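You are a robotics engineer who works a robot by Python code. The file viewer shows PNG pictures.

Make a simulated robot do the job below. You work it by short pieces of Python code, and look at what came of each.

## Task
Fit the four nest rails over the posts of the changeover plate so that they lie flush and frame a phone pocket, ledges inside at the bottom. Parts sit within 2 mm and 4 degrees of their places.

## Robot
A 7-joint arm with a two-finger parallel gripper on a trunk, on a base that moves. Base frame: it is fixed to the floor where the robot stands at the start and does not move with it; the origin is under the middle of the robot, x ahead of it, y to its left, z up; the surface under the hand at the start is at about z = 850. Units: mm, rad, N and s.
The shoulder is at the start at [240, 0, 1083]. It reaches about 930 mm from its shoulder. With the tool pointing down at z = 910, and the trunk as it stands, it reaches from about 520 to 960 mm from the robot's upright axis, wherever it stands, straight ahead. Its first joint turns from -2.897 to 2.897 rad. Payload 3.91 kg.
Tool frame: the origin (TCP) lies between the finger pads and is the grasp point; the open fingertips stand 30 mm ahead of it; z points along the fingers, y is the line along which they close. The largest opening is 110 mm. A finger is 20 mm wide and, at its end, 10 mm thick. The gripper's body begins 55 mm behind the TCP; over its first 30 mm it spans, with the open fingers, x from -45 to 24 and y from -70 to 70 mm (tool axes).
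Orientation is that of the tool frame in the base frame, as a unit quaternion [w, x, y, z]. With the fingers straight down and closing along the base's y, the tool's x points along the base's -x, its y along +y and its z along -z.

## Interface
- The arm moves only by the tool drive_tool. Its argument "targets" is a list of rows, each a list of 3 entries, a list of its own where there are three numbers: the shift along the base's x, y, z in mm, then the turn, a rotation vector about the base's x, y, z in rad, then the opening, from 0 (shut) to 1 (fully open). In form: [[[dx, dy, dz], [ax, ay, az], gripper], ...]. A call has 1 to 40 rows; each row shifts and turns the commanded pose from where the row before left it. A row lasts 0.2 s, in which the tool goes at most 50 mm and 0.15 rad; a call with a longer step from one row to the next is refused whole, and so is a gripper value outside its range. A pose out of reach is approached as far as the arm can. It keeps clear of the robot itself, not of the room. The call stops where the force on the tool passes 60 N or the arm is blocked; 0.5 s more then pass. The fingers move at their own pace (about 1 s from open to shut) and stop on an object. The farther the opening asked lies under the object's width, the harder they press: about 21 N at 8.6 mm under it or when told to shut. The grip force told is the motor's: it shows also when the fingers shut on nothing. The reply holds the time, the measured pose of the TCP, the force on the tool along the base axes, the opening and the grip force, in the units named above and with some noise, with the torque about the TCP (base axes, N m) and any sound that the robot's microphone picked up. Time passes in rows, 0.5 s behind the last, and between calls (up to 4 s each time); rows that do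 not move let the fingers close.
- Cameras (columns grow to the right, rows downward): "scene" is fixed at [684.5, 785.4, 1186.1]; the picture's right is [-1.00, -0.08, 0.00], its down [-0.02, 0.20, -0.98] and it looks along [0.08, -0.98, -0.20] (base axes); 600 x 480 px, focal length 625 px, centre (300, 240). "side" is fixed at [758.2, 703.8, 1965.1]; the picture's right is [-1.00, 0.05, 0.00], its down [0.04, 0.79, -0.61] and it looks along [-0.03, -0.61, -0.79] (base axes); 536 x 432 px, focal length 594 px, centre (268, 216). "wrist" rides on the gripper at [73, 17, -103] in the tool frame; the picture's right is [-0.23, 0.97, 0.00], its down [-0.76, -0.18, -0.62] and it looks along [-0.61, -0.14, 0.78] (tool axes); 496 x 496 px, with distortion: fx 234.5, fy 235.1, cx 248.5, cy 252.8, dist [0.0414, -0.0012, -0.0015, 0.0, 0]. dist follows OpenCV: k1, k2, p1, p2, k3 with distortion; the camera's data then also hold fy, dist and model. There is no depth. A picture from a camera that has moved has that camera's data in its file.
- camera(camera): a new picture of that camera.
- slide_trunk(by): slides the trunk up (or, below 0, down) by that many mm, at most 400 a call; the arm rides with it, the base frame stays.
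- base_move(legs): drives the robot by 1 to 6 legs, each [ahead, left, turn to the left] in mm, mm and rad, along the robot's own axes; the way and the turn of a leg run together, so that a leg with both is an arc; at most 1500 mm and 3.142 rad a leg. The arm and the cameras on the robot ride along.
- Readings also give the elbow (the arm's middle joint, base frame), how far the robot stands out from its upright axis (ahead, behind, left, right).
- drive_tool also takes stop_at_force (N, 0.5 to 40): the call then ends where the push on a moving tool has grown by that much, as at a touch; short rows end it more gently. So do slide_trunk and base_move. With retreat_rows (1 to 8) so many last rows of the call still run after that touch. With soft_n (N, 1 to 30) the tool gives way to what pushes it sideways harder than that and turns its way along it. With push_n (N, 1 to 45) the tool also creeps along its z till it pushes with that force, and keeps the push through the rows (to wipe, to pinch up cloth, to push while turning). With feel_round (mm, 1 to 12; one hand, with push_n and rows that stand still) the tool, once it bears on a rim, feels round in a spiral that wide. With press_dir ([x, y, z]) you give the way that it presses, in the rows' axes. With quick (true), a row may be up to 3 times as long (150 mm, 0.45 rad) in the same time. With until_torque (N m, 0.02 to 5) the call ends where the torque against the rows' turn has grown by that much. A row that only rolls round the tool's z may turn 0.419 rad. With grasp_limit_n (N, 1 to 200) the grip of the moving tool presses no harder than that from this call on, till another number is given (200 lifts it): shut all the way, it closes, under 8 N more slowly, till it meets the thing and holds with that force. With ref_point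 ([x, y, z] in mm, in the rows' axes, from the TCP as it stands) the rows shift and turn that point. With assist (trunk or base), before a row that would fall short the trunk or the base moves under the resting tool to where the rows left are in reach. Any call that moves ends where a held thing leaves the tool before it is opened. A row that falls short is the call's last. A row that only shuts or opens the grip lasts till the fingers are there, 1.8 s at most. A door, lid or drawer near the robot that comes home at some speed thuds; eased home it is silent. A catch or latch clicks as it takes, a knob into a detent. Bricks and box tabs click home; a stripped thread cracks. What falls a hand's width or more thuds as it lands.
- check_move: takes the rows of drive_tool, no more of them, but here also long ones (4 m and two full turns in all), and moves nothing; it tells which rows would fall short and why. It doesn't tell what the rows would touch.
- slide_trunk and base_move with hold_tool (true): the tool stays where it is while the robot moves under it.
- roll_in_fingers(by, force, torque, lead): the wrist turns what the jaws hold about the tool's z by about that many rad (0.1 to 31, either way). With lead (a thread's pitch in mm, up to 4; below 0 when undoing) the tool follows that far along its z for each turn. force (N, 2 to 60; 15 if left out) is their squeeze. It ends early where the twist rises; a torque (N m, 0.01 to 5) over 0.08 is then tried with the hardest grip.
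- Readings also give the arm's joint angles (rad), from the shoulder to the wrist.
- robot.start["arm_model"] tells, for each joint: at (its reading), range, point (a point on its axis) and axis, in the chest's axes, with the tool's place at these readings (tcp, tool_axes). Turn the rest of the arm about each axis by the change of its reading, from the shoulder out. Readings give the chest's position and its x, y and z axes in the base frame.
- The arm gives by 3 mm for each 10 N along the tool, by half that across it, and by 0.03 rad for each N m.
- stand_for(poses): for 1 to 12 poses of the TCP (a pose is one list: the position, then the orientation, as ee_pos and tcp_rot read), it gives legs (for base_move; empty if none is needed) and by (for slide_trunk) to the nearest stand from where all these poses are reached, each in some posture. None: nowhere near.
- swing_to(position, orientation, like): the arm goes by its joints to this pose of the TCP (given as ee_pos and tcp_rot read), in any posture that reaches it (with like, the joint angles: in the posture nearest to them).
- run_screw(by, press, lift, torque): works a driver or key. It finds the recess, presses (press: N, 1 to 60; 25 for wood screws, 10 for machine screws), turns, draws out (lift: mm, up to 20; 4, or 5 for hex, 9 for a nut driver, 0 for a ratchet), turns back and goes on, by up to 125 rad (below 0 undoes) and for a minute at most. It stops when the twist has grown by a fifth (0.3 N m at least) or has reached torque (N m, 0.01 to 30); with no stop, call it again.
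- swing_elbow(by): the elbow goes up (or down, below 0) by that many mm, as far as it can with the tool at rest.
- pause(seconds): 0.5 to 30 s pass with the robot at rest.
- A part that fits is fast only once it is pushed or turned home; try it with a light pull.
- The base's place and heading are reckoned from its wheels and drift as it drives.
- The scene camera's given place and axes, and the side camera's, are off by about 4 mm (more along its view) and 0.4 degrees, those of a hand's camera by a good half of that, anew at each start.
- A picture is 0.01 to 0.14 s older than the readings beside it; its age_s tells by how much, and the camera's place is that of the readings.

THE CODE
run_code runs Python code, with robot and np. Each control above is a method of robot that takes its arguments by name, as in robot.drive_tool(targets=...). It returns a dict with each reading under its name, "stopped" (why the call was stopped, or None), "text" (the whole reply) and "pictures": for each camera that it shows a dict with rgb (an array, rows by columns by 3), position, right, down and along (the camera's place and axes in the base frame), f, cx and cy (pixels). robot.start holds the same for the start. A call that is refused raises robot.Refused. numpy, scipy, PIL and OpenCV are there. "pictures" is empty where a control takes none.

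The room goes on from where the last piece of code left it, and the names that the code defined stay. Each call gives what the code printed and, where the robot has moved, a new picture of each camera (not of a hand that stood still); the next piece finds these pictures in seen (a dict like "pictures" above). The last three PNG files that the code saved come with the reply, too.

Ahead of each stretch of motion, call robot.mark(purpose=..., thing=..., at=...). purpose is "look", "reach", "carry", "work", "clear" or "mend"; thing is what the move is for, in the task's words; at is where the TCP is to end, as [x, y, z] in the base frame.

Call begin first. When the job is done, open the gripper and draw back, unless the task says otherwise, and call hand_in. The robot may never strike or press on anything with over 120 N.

Request:
begin()

```text
The code runs in /workdir/runs/start0.
t: 0.0
ee_pos: [529.9, -166.7, 1149.7]
tcp_rot: [0.0, 0.0, 1.0, 0.001]
force: [-0.4, -0.9, -0.4]
ft_torque: [-0.01, -0.01, 0.01]
grip_width: 109.8
finger_force: 0.0
joint angles: [-0.6, 1.876, 0.955, 2.066, 0.976, 1.92, 1.47]
elbow: [533.7, 167.2, 1208.6]
trunk travel left (down, up): [-598.0, 84.0]
robot x, y, heading: [-0.3, 1.0, 0.001]
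stands out: [613.0, 340.0, 340.0, 340.0]
chest position: [140.1, -0.6, 1081.8]
chest axes: [[1.0, 0.0, 0.0], [0.0, 1.0, 0.0], [0.0, 0.0, 1.0]]
at 0 s; pictures: scene, wrist, side
```

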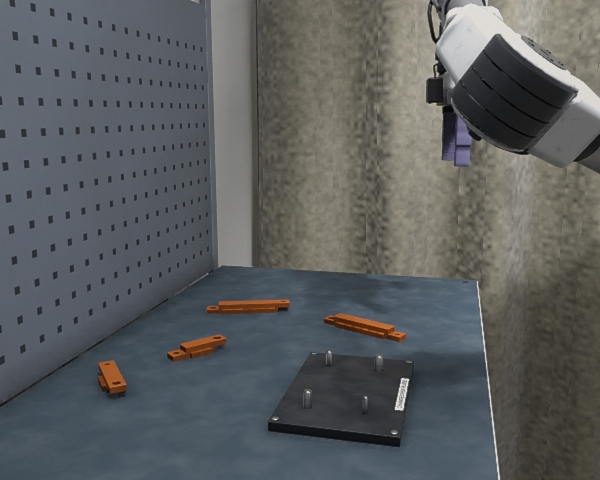

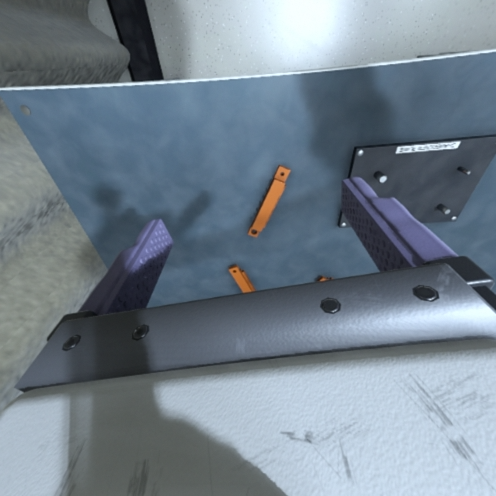

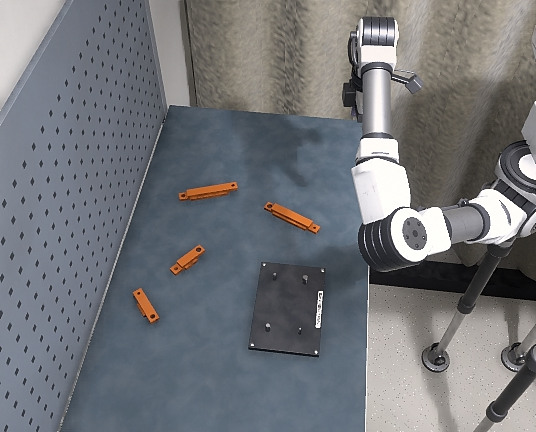

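```python
from PIL import Image
import cv2, json
S=robot.start
print(S.keys())
for k,v in S['pictures'].items():
    print(k,{a:(b if a!='rgb' else b.shape) for a,b in v.items()})
print(S['arm_model'])
def crop(p,box,sc,name):
    im=Image.fromarray(p['rgb'] if isinstance(p,dict) else p).crop(box)
    im=im.resize((im.width*sc,im.height*sc),Image.BICUBIC); im.save(name)
P=S['pictures']
crop(P['scene'],(80,280,430,460),4,'a.png')
crop(P['side'],(120,170,340,370),5,'b.png')
crop(P['wrist'],(210,120,496,300),4,'c.png')
```

```text
dict_keys(['stopped', 'text', 't', 'ee_pos', 'tcp_rot', 'force', 'ft_torque', 'grip_width', 'finger_force', 'joint angles', 'elbow', 'trunk travel left (down, up)', 'robot x, y, heading', 'stands out', 'chest position', 'chest axes', 'pictures', 'arm_model'])
scene {'position': array([ 684.5,  785.4, 1186.1]), 'right': array([-0.9967, -0.0809,  0.    ]), 'down': array([-0.0165,  0.2037, -0.9789]), 'along': array([ 0.0792, -0.9757, -0.2044]), 'f': 624.6, 'cx': 300.0, 'cy': 240.0, 'age_s': 0.092, 'rgb': (480, 600, 3)}
wrist {'position': array([ 456.4, -149.3, 1251.1]), 'right': array([ 2.270e-01,  9.739e-01, -1.000e-04]), 'down': array([ 0.7613, -0.1773,  0.6237]), 'along': array([ 0.6074, -0.1417, -0.7817]), 'f': 234.5, 'cx': 248.5, 'cy': 252.8, 'fy': 235.1, 'dist': array([ 0.0414, -0.0012, -0.0015,  0.    ,  0.    ]), 'model': 'radial', 'age_s': 0.08, 'rgb': (496, 496, 3)}
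side {'position': array([ 758.2,  703.8, 1965.1]), 'right': array([-0.999 ,  0.0457,  0.    ]), 'down': array([ 0.036 ,  0.7878, -0.6149]), 'along': array([-0.0281, -0.6142, -0.7886]), 'f': 593.5, 'cx': 268.0, 'cy': 216.0, 'age_s': 0.076, 'rgb': (432, 536, 3)}
{'at': [-0.59987, 1.8764, 0.95417, 2.06699, 0.97564, 1.91934, 1.46922], 'range': [[-2.86234, 2.86234], [-1.15192, 2.16421], [-2.56563, 2.56563], [0.03491, 2.56563], [-2.86234, 2.86234], [-2.00713, 2.00713], [-3.00197, 3.00197]], 'point': [[100.0, 0.0, 100.0], [100.0, 0.0, 0.0], [185.0, 58.1, 32.5], [394.6, 166.6, 127.8], [413.2, 62.6, 185.7], [389.7, -166.2, 269.4], [389.8, -166.2, 199.4]], 'axis': [[0.0, 0.0, -1.0], [0.5645, -0.8254, 0.0], [0.7872, 0.5384, 0.3008], [0.529, -0.3388, -0.7781], [-0.0961, -0.9349, 0.3417], [0.9948, -0.1021, 0.0003], [0.0003, -0.0002, -1.0]], 'slides': [False, False, False, False, False, False, False], 'tcp': [389.8, -166.3, 64.4], 'tool_axes': [[-1.0, 0.0007, -0.0003], [0.0007, 1.0, -0.0002], [0.0003, -0.0002, -1.0]]}
at 0 s; pictures: a.png, b.png, c.png
```

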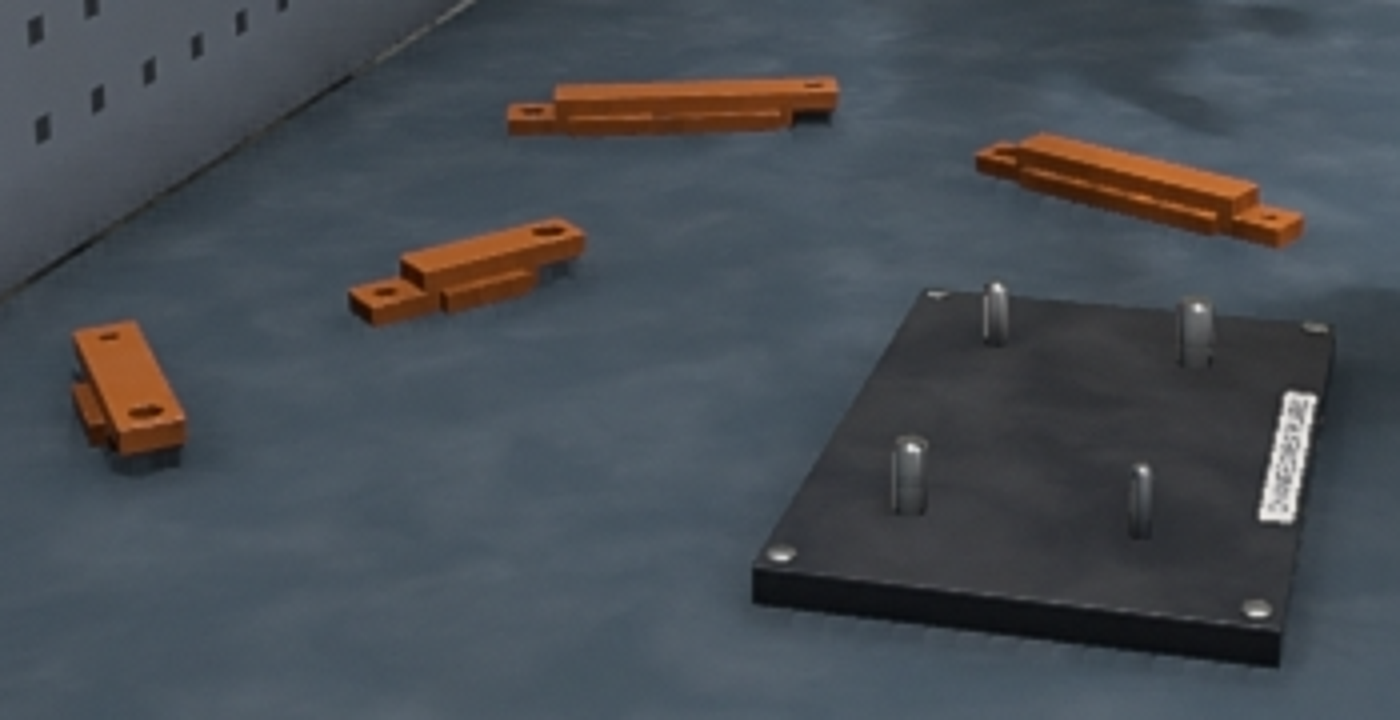

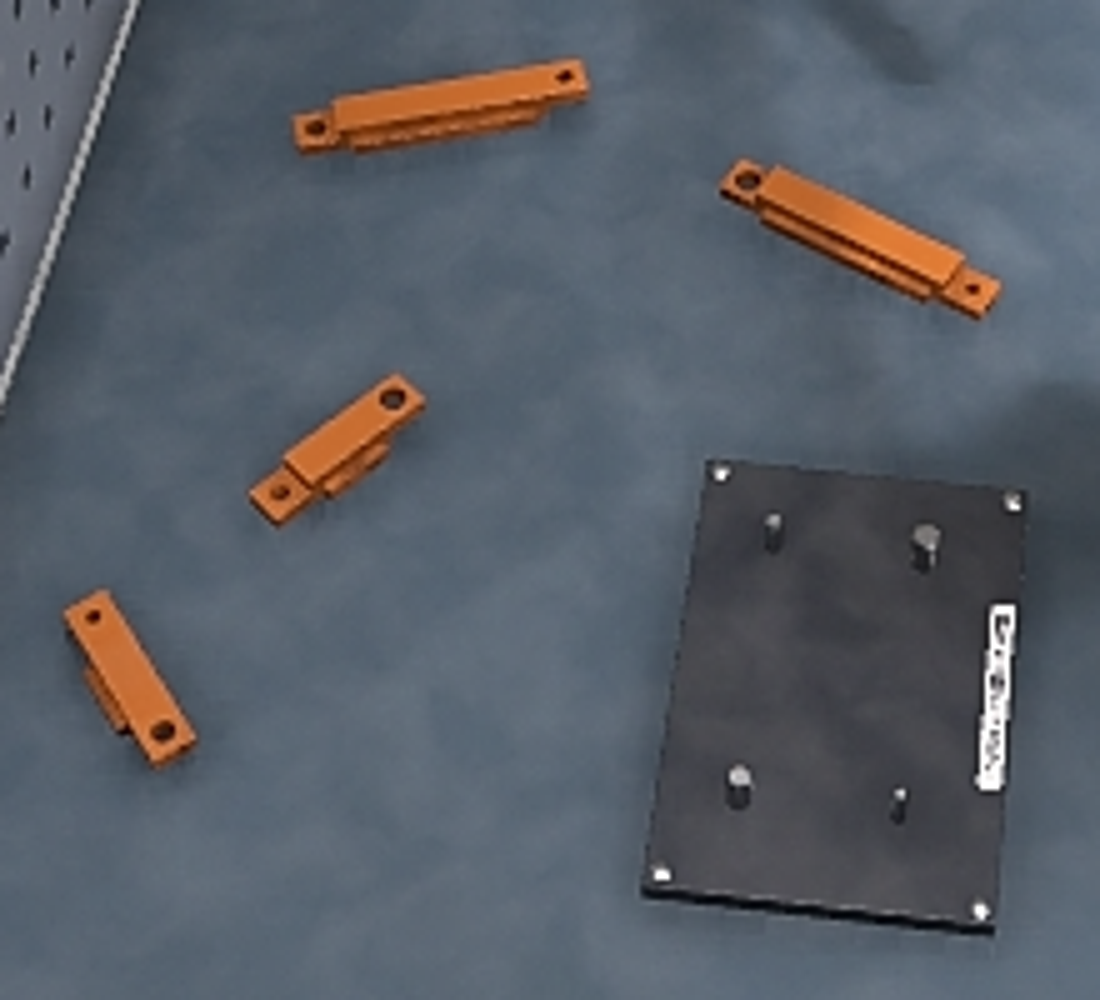

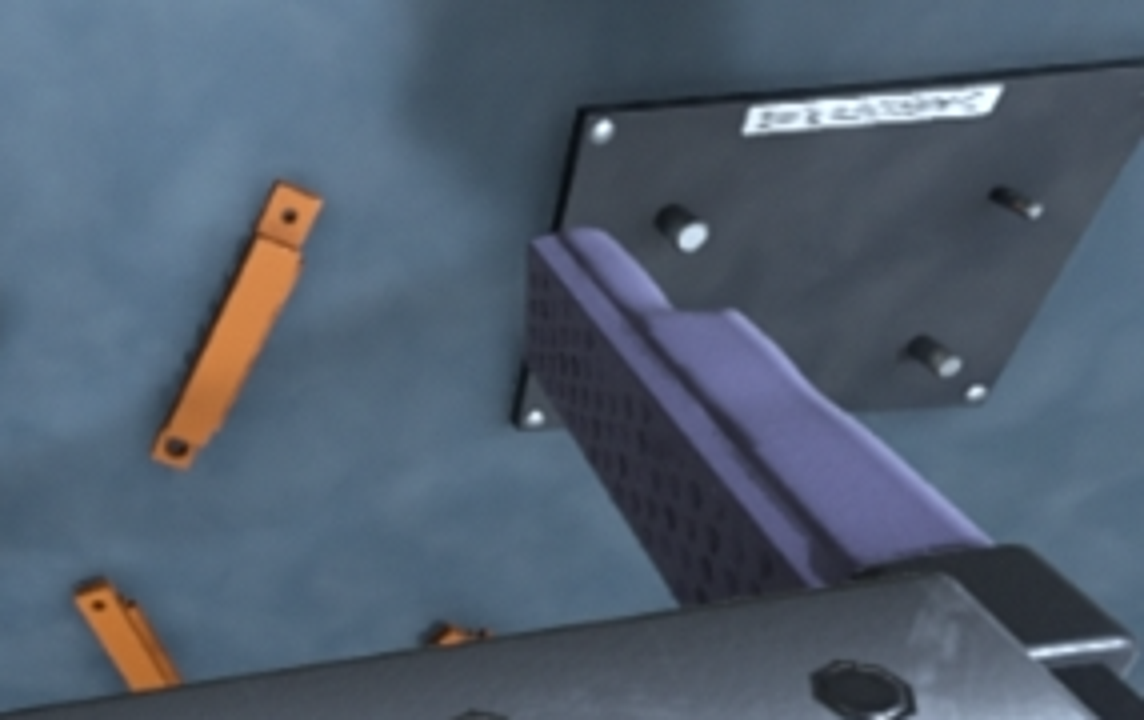

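```python
def grab(cam,n=8):
    ims=[];p=None
    for i in range(n):
        r=robot.camera(camera=cam); p=r['pictures'][cam]; ims.append(p['rgb'].astype(np.float32))
    q=dict(p); q['f32']=np.mean(ims,0); q['rgb']=np.clip(q['f32']+.5,0,255).astype(np.uint8); q['r']={k:v for k,v in r.items() if k!='pictures'}
    q['std']=np.std(ims,0).mean()
    return q
A0={c:grab(c,10) for c in ['scene','side','wrist']}
for c in A0: print(c,A0[c]['std'],A0[c]['position'],A0[c]['along'])
print(A0['wrist']['r'])
def crop(p,box,sc,name,gamma=1.0):
    a=p['rgb'] if isinstance(p,dict) else p
    if gamma!=1: a=(255*(a/255.)**gamma).astype(np.uint8)
    im=Image.fromarray(a).crop(box)
    im=im.resize((im.width*sc,im.height*sc),Image.LANCZOS); im.save(name)
crop(A0['scene'],(255,300,425,455),7,'a.png',.8)
crop(A0['scene'],(90,285,300,410),7,'b.png',.8)
crop(A0['side'],(240,190,340,365),7,'c.png',.8)
```

```text
scene 0.70583755 [ 684.5  785.4 1186.1] [ 0.0792 -0.9757 -0.2044]
side 0.7008108 [ 758.2  703.8 1965.1] [-0.0281 -0.6142 -0.7886]
wrist 5.0313168 [ 456.4 -149.3 1251.1] [ 0.6074 -0.1417 -0.7817]
{'stopped': None, 'text': 'taken', 'taken': ''}
at 0 s; pictures: a.png, b.png, c.png
```

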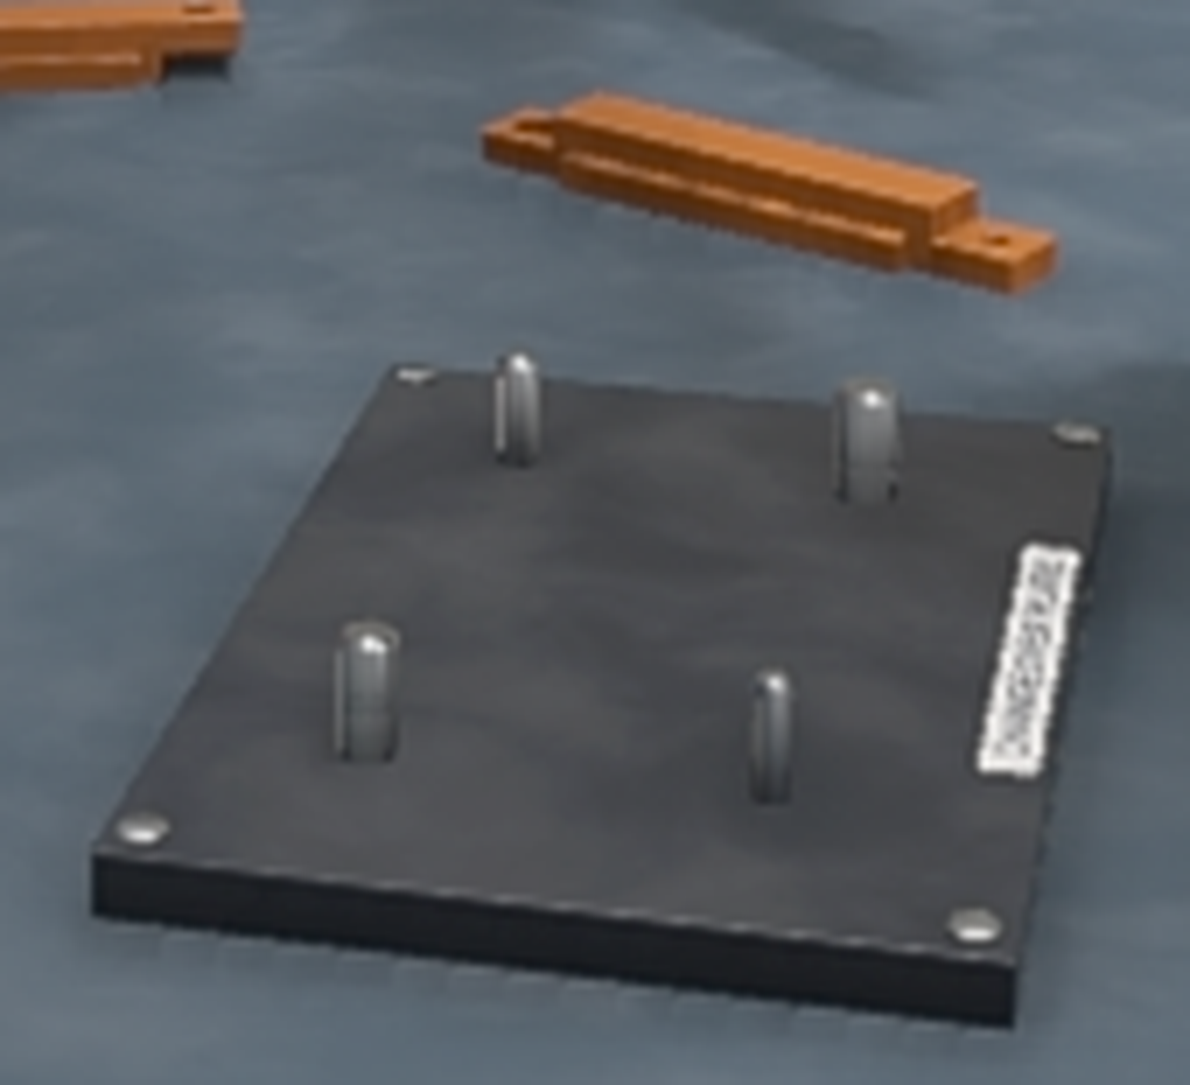

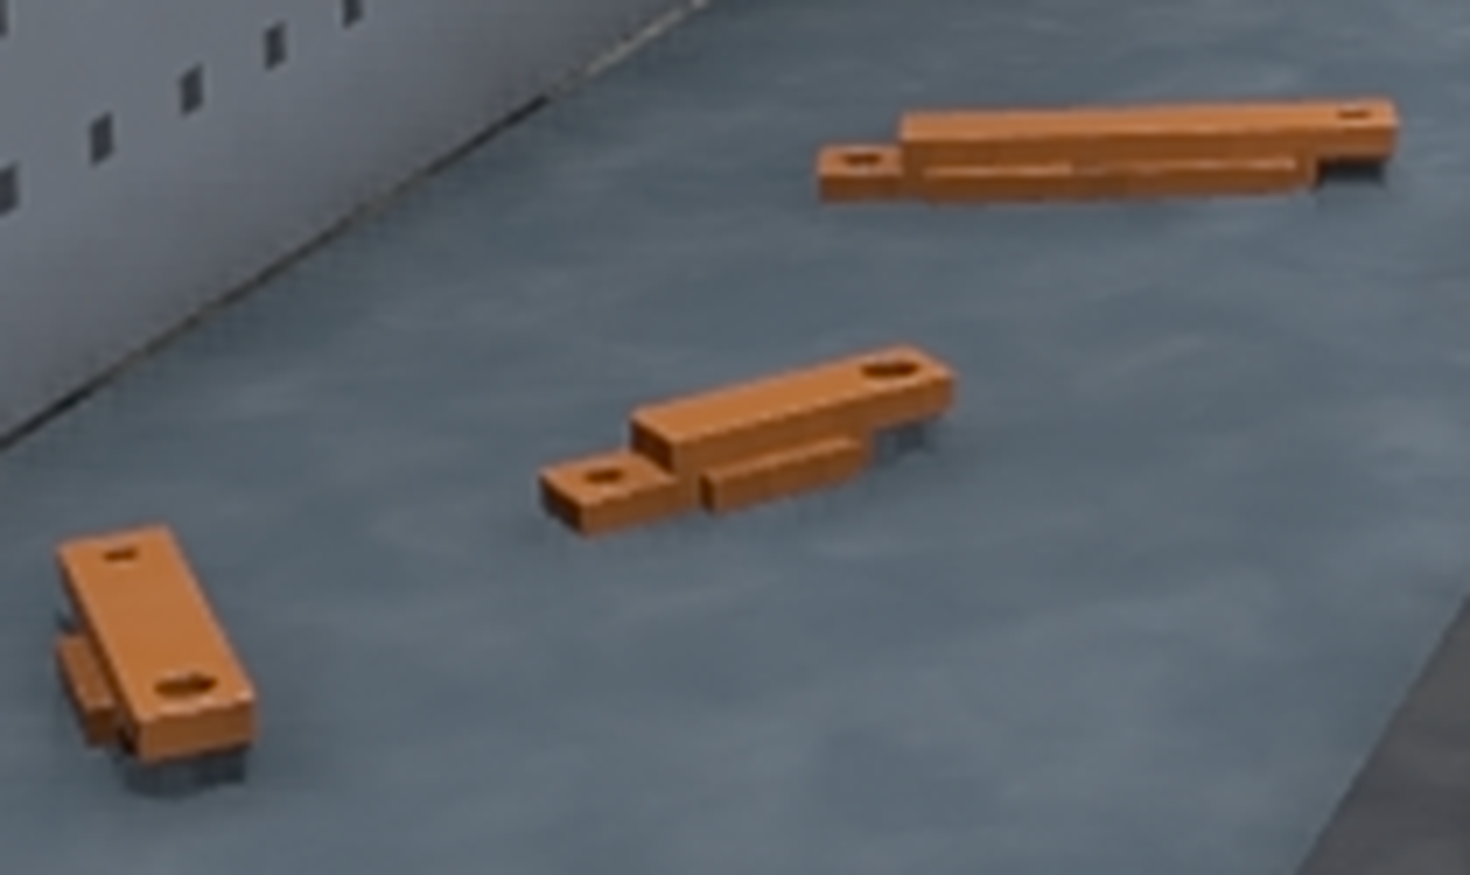

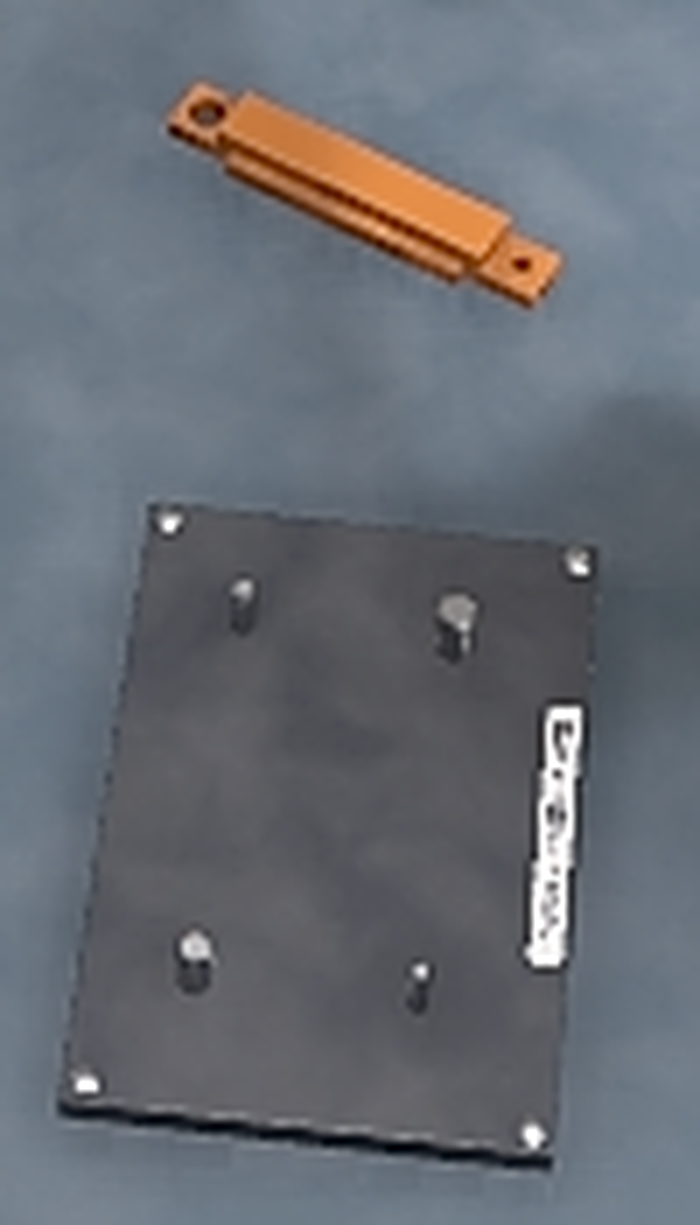

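```python
crop(A0['side'],(125,175,245,330),8,'a.png',.8)
crop(A0['wrist'],(220,155,340,295),8,'b.png',.9)
crop(A0['wrist'],(330,125,496,235),8,'c.png',.8)
```

```text
at 0 s; pictures: a.png, b.png, c.png
```

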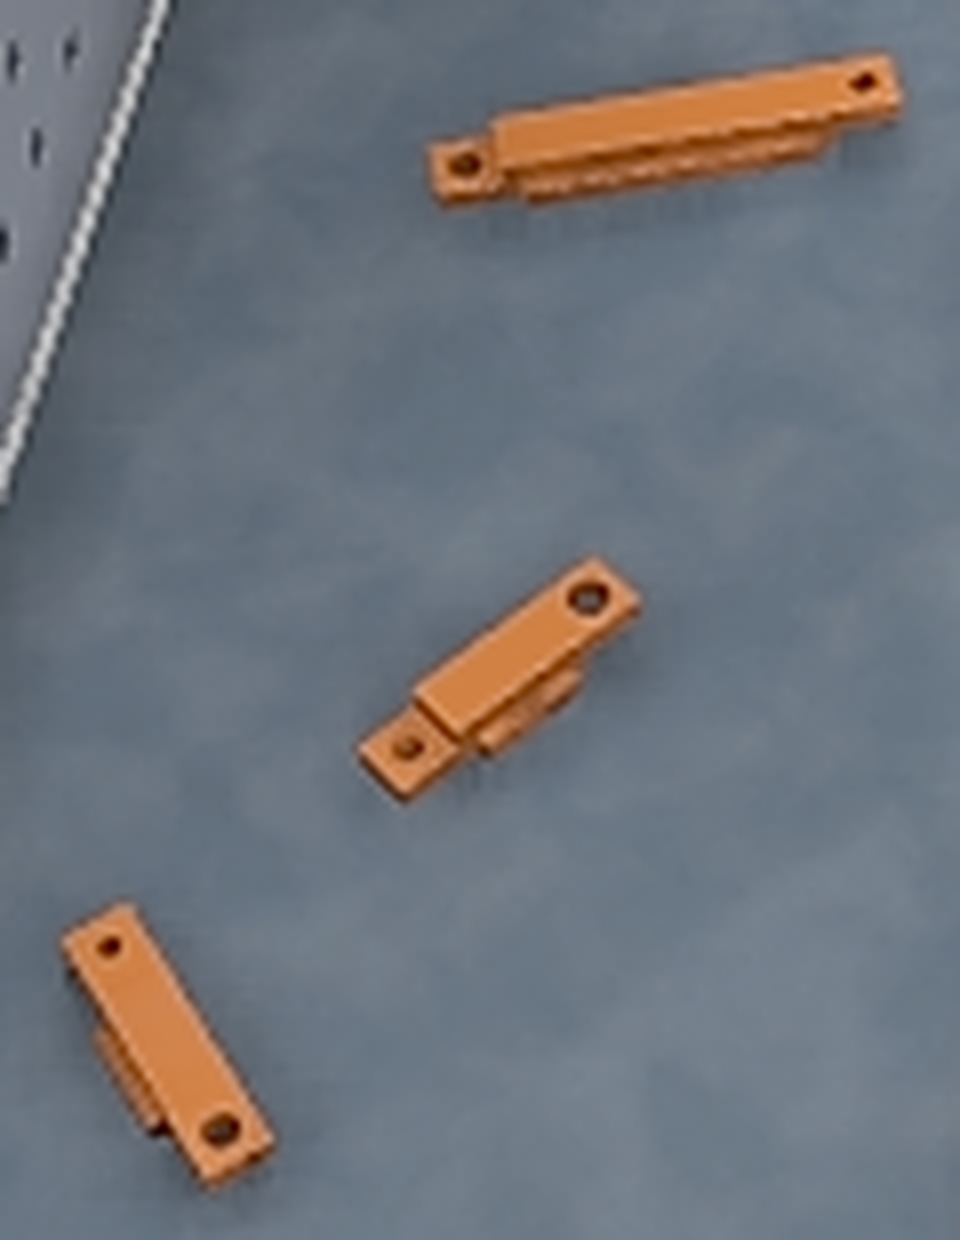

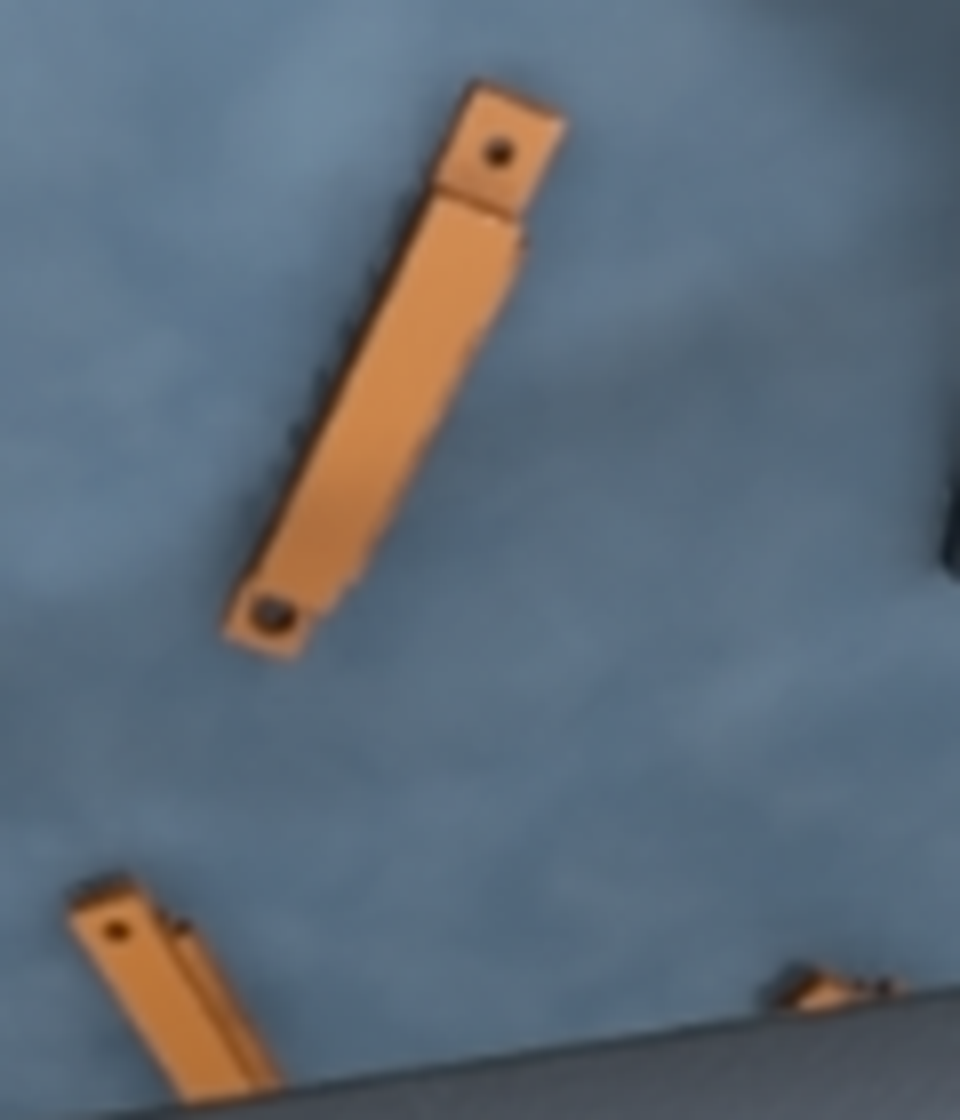

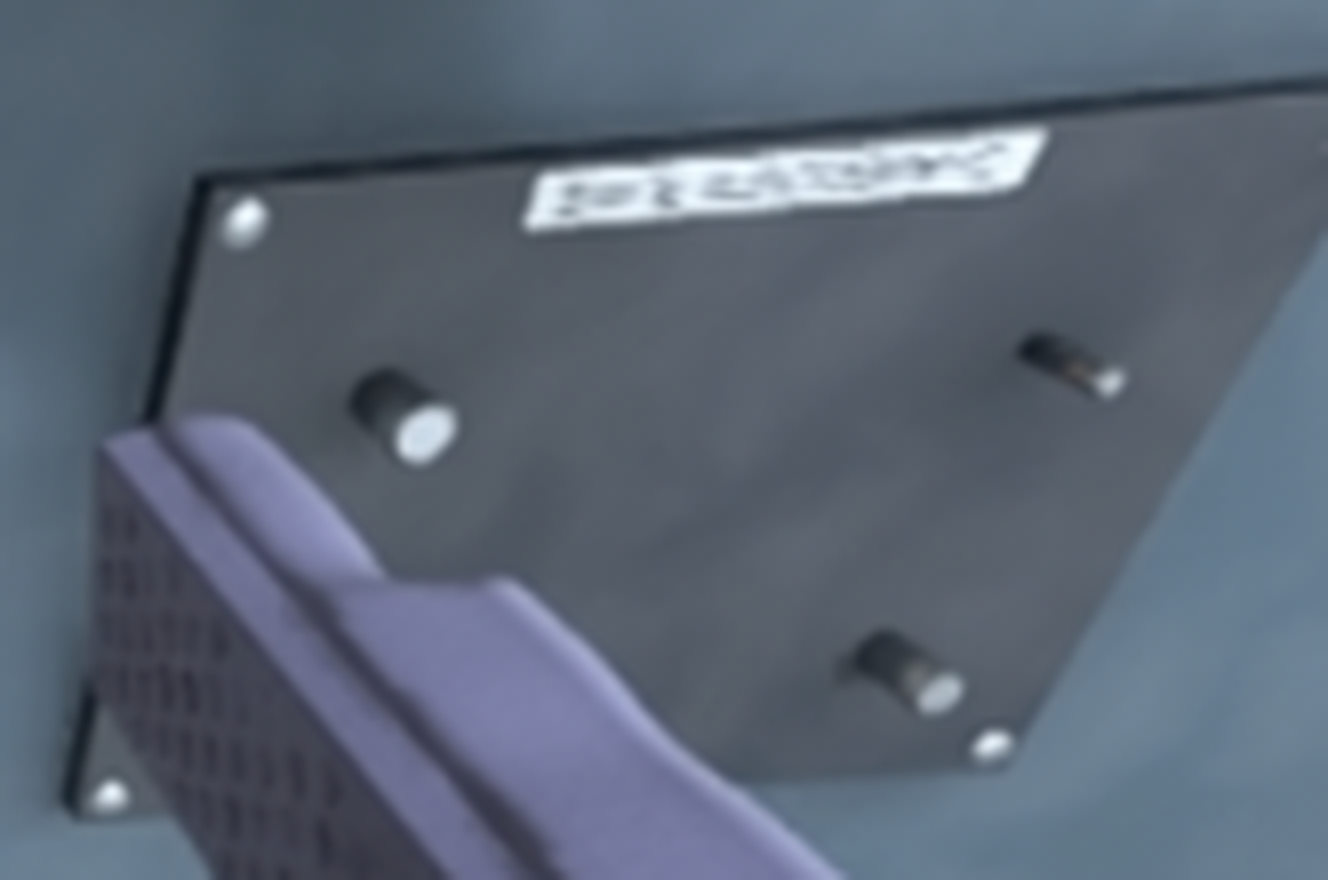

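```python
from scipy.spatial.transform import Rotation as Rot
from scipy.optimize import least_squares
np.set_printoptions(precision=2,suppress=True,linewidth=160)
def camof(p):
    R=np.array([p['right'],p['down'],p['along']],float).T
    u,s,vt=np.linalg.svd(R); R=u@vt
    return dict(R=R,t=np.array(p['position'],float),fx=p['f'],fy=p.get('fy',p['f']),cx=p['cx'],cy=p['cy'],dist=np.array(p.get('dist',np.zeros(5)),float))
def proj(c,X):
    X=np.atleast_2d(X); q=(X-c['t'])@c['R']; x=q[:,0]/q[:,2]; y=q[:,1]/q[:,2]
    k1,k2,p1,p2,k3=c['dist']; r2=x*x+y*y; k=1+k1*r2+k2*r2**2+k3*r2**3
    xd=x*k+2*p1*x*y+p2*(r2+2*x*x); yd=y*k+p1*(r2+2*y*y)+2*p2*x*y
    return np.stack([c['fx']*xd+c['cx'],c['fy']*yd+c['cy']],1)
def ray(c,uv):
    uv=np.atleast_2d(uv).astype(float); xd=(uv[:,0]-c['cx'])/c['fx']; yd=(uv[:,1]-c['cy'])/c['fy']; x=xd.copy();y=yd.copy()
    k1,k2,p1,p2,k3=c['dist']
    for i in range(12):
        r2=x*x+y*y; k=1+k1*r2+k2*r2**2+k3*r2**3
        x,y=(xd-2*p1*x*y-p2*(r2+2*x*x))/k,(yd-p1*(r2+2*y*y)-2*p2*x*y)/k
    d=np.stack([x,y,np.ones_like(x)],1)@c['R'].T
    return d/np.linalg.norm(d,axis=1,keepdims=True)
def onz(c,uv,z):
    d=ray(c,uv); return c['t']+d*((z-c['t'][2])/d[:,2:3])
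def tri(obs):
    A=np.zeros((3,3));b=np.zeros(3)
    for c,uv in obs:
        d=ray(c,uv)[0]; M=np.eye(3)-np.outer(d,d); A+=M; b+=M@c['t']
    X=np.linalg.solve(A,b); return X,[ (proj(c,X)[0]-uv).round(1).tolist() for c,uv in obs]
C0={k:camof(v) for k,v in A0.items()}
sa=lambda x,y:('scene',np.array([255+x/7,300+y/7])); sb=lambda x,y:('scene',np.array([90+x/7,285+y/7]))
da=lambda x,y:('side',np.array([240+x/7,190+y/7])); db=lambda x,y:('side',np.array([125+x/8,175+y/8]))
wa=lambda x,y:('wrist',np.array([330+x/8,125+y/8])); wb=lambda x,y:('wrist',np.array([220+x/8,155+y/8]))
OB=dict(K1=[sa(393,367),da(152,503),wa(80,818)],K2=[sa(1110,427),da(600,548),wa(215,188)],K3=[sa(1016,962),da(553,1155)],K4=[sa(93,852),da(60,1098),wa(1008,768)],
K3b=[sa(1014,1028),da(552,1170)],K4b=[sa(93,915),da(60,1113)],
P1=[sa(518,358),da(243,588)],P2=[sa(869,386),da(457,609),wa(427,433)],P3=[sa(773,675),da(421,970),wa(1108,381)],P4=[sa(369,632),da(195,945),wa(939,692)],
S1=[sa(413,375),da(168,522),wa(110,796)],S2=[sa(1077,433),da(579,562),wa(245,221)],S3=[sa(975,925),da(533,1135)],S4=[sa(143,828),da(86,1083),wa(992,746)],
As=[sa(996,240),da(521,264),wb(498,153)],Ab=[sa(535,127),da(206,112),wb(273,614)],
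Bu=[sb(1352,114),db(863,82),wb(117,931)],Bl=[sb(862,159),db(465,164)],
Cu=[sb(889,370),db(588,597)],Cl=[sb(604,475),db(407,747)],Ds=[sb(120,554),db(109,946)],Db=[sb(186,685),db(221,1129)])
T={}
for k,o in OB.items():
    X,e=tri([(C0[c],uv) for c,uv in o]); T[k]=X; print(k,X,e)
for a,b in [('P1','P2'),('P2','P3'),('P3','P4'),('P4','P1'),('As','Ab'),('Bu','Bl'),('Cu','Cl'),('Ds','Db'),('K1','K2'),('K2','K3')]:
    d=T[b]-T[a]; print(a,b,np.hypot(*d[:2]).round(1),np.degrees(np.arctan2(d[1],d[0])).round(1))
```

```text
K1 [738.01 -30.77 857.01] [[-2.0, -0.9], [0.3, -0.2], [0.2, -1.4]]
K2 [597.52  -7.46 857.17] [[-0.6, 0.3], [0.1, -0.3], [0.4, -0.5]]
K3 [631.63 199.33 860.19] [[-1.6, 0.0], [0.8, -0.0]]
K4 [771.72 174.99 860.16] [[-3.3, -1.3], [0.7, -0.2], [0.1, -1.4]]
K3b [631.37 199.06 849.55] [[-1.4, 0.0], [0.7, -0.0]]
K4b [771.03 173.15 846.85] [[-2.3, 0.3], [1.2, -0.3]]
P1 [710.58  15.4  876.87] [[-1.2, 0.1], [0.7, -0.1]]
P2 [646.44  27.66 879.24] [[-1.6, -0.5], [0.3, -0.0], [0.2, -1.0]]
P3 [666.78 149.9  880.51] [[-2.1, -0.6], [0.6, -0.0], [0.2, -0.9]]
P4 [731.43 138.71 880.54] [[-2.7, -1.0], [0.6, -0.1], [0.2, -1.3]]
S1 [733.29 -23.65 857.61] [[-1.8, -0.4], [0.2, -0.5], [0.4, -1.2]]
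S2 [604.66  -1.78 858.23] [[-0.9, 0.2], [0.1, -0.3], [0.4, -0.6]]
S3 [637.17 194.24 863.  ] [[-1.4, 0.0], [0.7, -0.0]]
S4 [764.33 170.01 860.82] [[-3.1, -0.4], [0.6, -0.6], [0.5, -1.3]]
As [ 611.26 -125.53  850.99] [[-1.0, 0.0], [-0.0, -0.5], [0.4, -1.1]]
Ab [ 713.98 -196.81  850.33] [[-1.0, -0.4], [-0.2, -0.6], [0.4, -1.4]]
Bu [ 801.47 -260.93  858.31] [[-1.3, -1.1], [-0.3, -0.8], [0.5, -2.0]]
Bl [ 921.58 -240.13  847.91] [[-1.1, 0.1], [0.8, -0.2]]
Cu [878.37 -69.95 857.81] [[-1.5, 0.2], [0.9, -0.3]]
Cl [928.01 -27.05 850.01] [[-1.8, 0.2], [1.1, -0.4]]
Ds [1003.17   37.39  857.6 ] [[-2.5, 0.4], [1.4, -0.6]]
Db [968.79  94.66 858.64] [[-2.7, 0.4], [1.4, -0.6]]
P1 P2 65.3 169.2
P2 P3 123.9 80.6
P3 P4 65.6 -9.8
P4 P1 125.1 -99.6
As Ab 125.0 -34.8
Bu Bl 121.9 9.8
Cu Cl 65.6 40.8
Ds Db 66.8 121.0
K1 K2 142.4 170.6
K2 K3 209.6 80.6
at 0 s; pictures: none, as the robot has not moved
```

```python
print(onz(C0['side'],[(125+160/8,175),(125,175+490/8),(60,428),(367,300),(365,420)],845))
print(onz(C0['scene'],[(90,285+445/7),(190,285),(0,405)],845))
crop(A0['scene'],(400,0,520,180),6,'a.png',.8)
crop(A0['side'],(320,0,440,140),7,'b.png',.8)
def Rpsi(psi): return Rot.from_euler('z',psi,degrees=True)*Rot.from_quat([0,1,0,0])
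def wq(R): q=R.as_quat(); return [float(q[3]),float(q[0]),float(q[1]),float(q[2])]
def fq(q): return Rot.from_quat([q[1],q[2],q[3],q[0]])
poses=[([662,-161,884],145),([656,89,898],80.6),([903,-48,884],40.8),([678,21,898],-9.6),([861,-250,884],9.8),([721,77,898],80.4),([986,66,884],121),([986,66,960],121),([699,144,898],-9.6)]
print(robot.stand_for(poses=[p+wq(Rpsi(a)) for p,a in poses])['text'])
cur=np.array(S['ee_pos']);ca=0;rows=[]
for p,a in poses:
    rows.append([(np.array(p)-cur).tolist(),[0,0,float(np.radians(a-ca))],.5]);cur=np.array(p);ca=a
print(robot.check_move(targets=rows)['text'])
```

```text
[[1023.07 -314.19  845.  ]
 [1054.02 -124.05  845.  ]
 [1130.21  316.26  845.  ]
 [ 515.62   70.46  845.  ]
 [ 557.71  327.45  845.  ]]
[[1059.21  -46.17  845.  ]
 [ 999.09 -389.34  845.  ]
 [1092.35  134.82  845.  ]]
legs: [[150.0, 0.0, 0.0]]
by: 0.0
would fall short: row 7, 8, 9 (row 7: the arm is stretched; short by 24.0 mm and 0.07 rad; another posture of the arm reaches the last pose; with assist the robot looks for a place from which the rows are in reach)
at 0 s; pictures: scene, wrist, side, a.png, b.png
```

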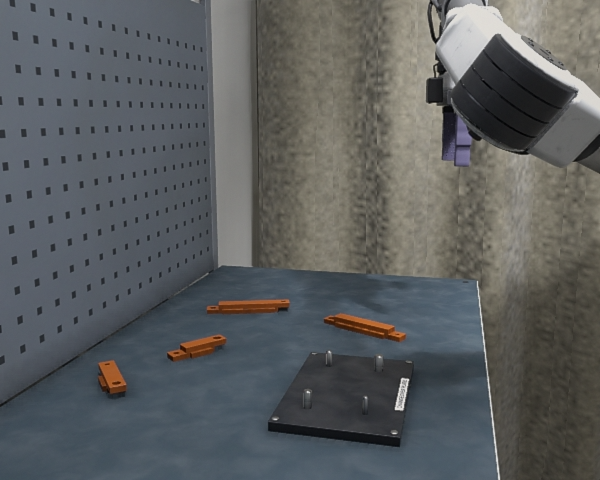

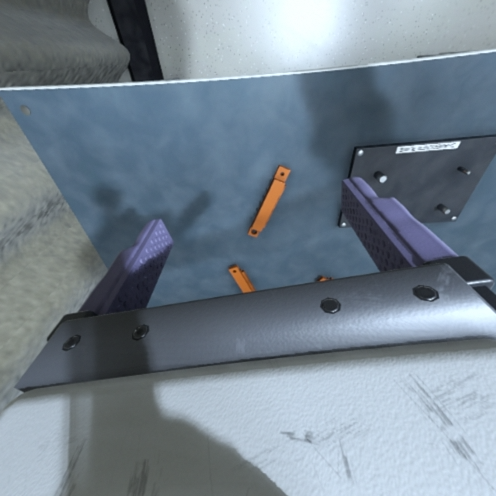

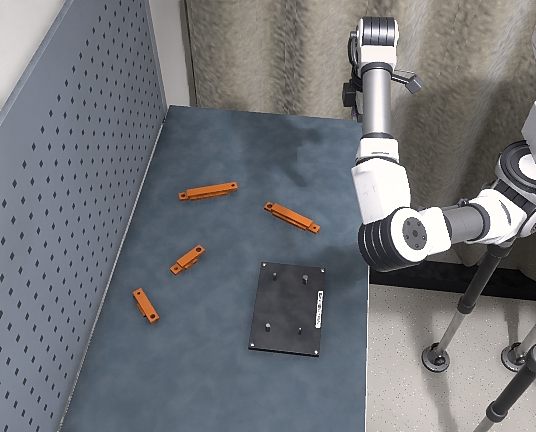

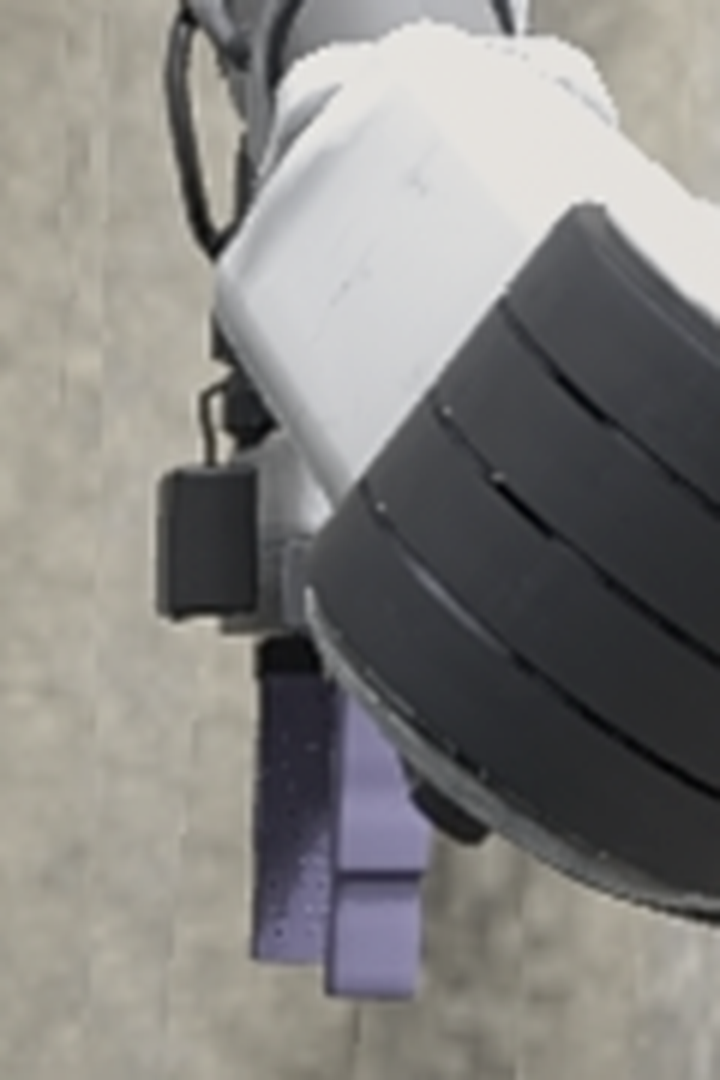

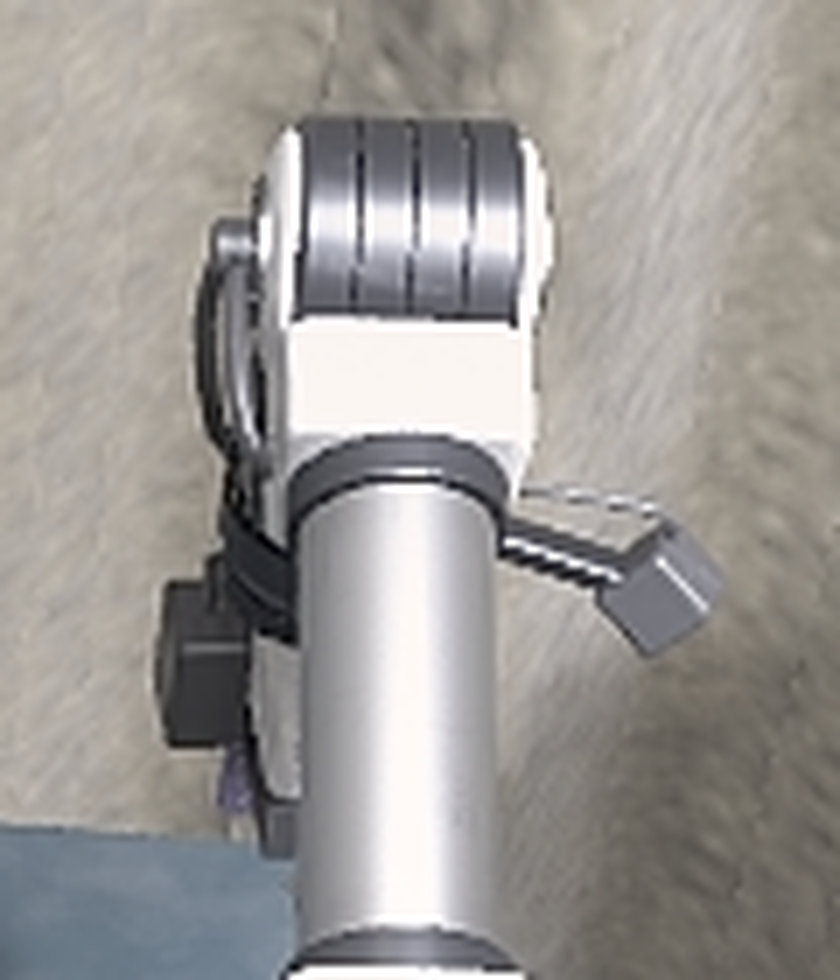

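```python
for sh in (60,75):
    poses=[([662,-161,950],145),([662,-161,884],145),([656,89,950],80.6),([656,89,898],80.6),([903,-48,950],40.8),([903,-48,884],40.8),([678,21,950],-9.6),([678,21,898],-9.6),([861,-250,950],9.8),([861,-250,884],9.8),([721,77,950],80.4),([721,77,898],80.4),([986,66,960],121),([986,66,884],121),([986,66,940],121),([699,144,950],-9.6),([699,144,898],-9.6)]
    cur=np.array(S['ee_pos'])+[sh,0,0];ca=0;rows=[]
    for p,a in poses:
        rows.append([(np.array(p)-cur).tolist(),[0,0,float(np.radians(a-ca))],.5]);cur=np.array(p);ca=a
    print(sh,robot.check_move(targets=rows)['text'])
# bundle adjustment with planarity
def pert(c,d):
    c=dict(c); c['R']=c['R']@Rot.from_rotvec(d[3:6]).as_matrix(); c['t']=c['t']+d[:3]; return c
keys=list(OB); grp={k:(0 if k in('K1','K2','K3','K4') else 1 if k in('K3b','K4b') else 2 if k[0]=='P' else 3 if k[0]=='S' else 4 if k in('As','Ab','Bl','Cl') else 5) for k in keys}
cn=['scene','side','wrist']
def res(x):
    cs={n:pert(C0[n],x[6*i:6*i+6]) for i,n in enumerate(cn)}; z=x[18:24]; r=[]
    for j,k in enumerate(keys):
        X=np.r_[x[24+2*j:26+2*j],z[grp[k]]]
        for c,uv in OB[k]: r+=list((proj(cs[c],X)[0]-uv)/.3)
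    for i,s in enumerate([1,1,.55]): r+=list(x[6*i:6*i+3]/(3*s))+list(x[6*i+3:6*i+6]/(.005*s))
    return np.array(r)
x0=np.r_[np.zeros(18),858,846,880,860,852,860,np.concatenate([T[k][:2] for k in keys])]
o=least_squares(res,x0,x_scale='jac'); x=o.x
print(o.cost,len(o.fun)-len(x)); print(x[:18].reshape(3,6)*[1,1,1,57.3,57.3,57.3]); print(x[18:24])
T={k:np.r_[x[24+2*j:26+2*j],x[18+grp[k]]] for j,k in enumerate(keys)}
C1={n:pert(C0[n],x[6*i:6*i+6]) for i,n in enumerate(cn)}
for k in T: print(k,T[k])
for a,b in [('P2','P1'),('P3','P2'),('P4','P3'),('P1','P4'),('As','Ab'),('Bu','Bl'),('Cu','Cl'),('Db','Ds'),('K1','K2'),('K2','K3')]:
    d=T[b]-T[a]; print(a,b,np.hypot(*d[:2]).round(1),np.degrees(np.arctan2(d[1],d[0])).round(1),(T[a]+T[b])/2)
```

```text
60 every row is in reach
75 every row is in reach
17.683486083650102 62
[[ 1.64  3.44  4.76  0.44  0.22  0.2 ]
 [-1.65 -1.74 -1.9   0.36  0.08 -0.08]
 [ 0.   -0.52 -0.87 -0.03 -0.04 -0.12]]
[865.08 853.51 886.02 866.22 861.11 869.12]
K1 [734.56 -34.77 865.08]
K2 [594.9  -12.31 865.08]
K3 [629.39 192.65 865.08]
K4 [769.01 169.11 865.08]
K3b [629.15 191.37 853.51]
K4b [769.29 167.55 853.51]
P1 [708.33  11.7  886.02]
P2 [643.46  22.46 886.02]
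P3 [664.04 143.61 886.02]
P4 [728.58 132.79 886.02]
S1 [729.89 -27.72 866.22]
S2 [601.94  -6.68 866.22]
S3 [634.83 185.48 866.22]
S4 [761.69 163.79 866.22]
As [ 608.31 -128.06  861.11]
Ab [ 710.22 -197.9   861.11]
Bu [ 797.04 -261.06  869.12]
Bl [ 917.83 -240.26  861.11]
Cu [875.45 -71.8  869.12]
Cl [925.02 -29.12 861.11]
Ds [999.6   36.01 869.12]
Db [965.82  92.35 869.12]
P2 P1 65.8 -9.4 [675.89  17.08 886.02]
P3 P2 122.9 -99.6 [653.75  83.03 886.02]
P4 P3 65.4 170.5 [696.31 138.2  886.02]
P1 P4 122.8 80.5 [718.45  72.25 886.02]
As Ab 123.5 -34.4 [ 659.26 -162.98  861.11]
Bu Bl 122.6 9.8 [ 857.43 -250.66  865.11]
Cu Cl 65.4 40.7 [900.23 -50.46 865.11]
Db Ds 65.7 -59.0 [982.71  64.18 869.12]
K1 K2 141.5 170.9 [664.73 -23.54 865.08]
K2 K3 207.8 80.4 [612.14  90.17 865.08]
at 0 s; pictures: scene, wrist, side
```

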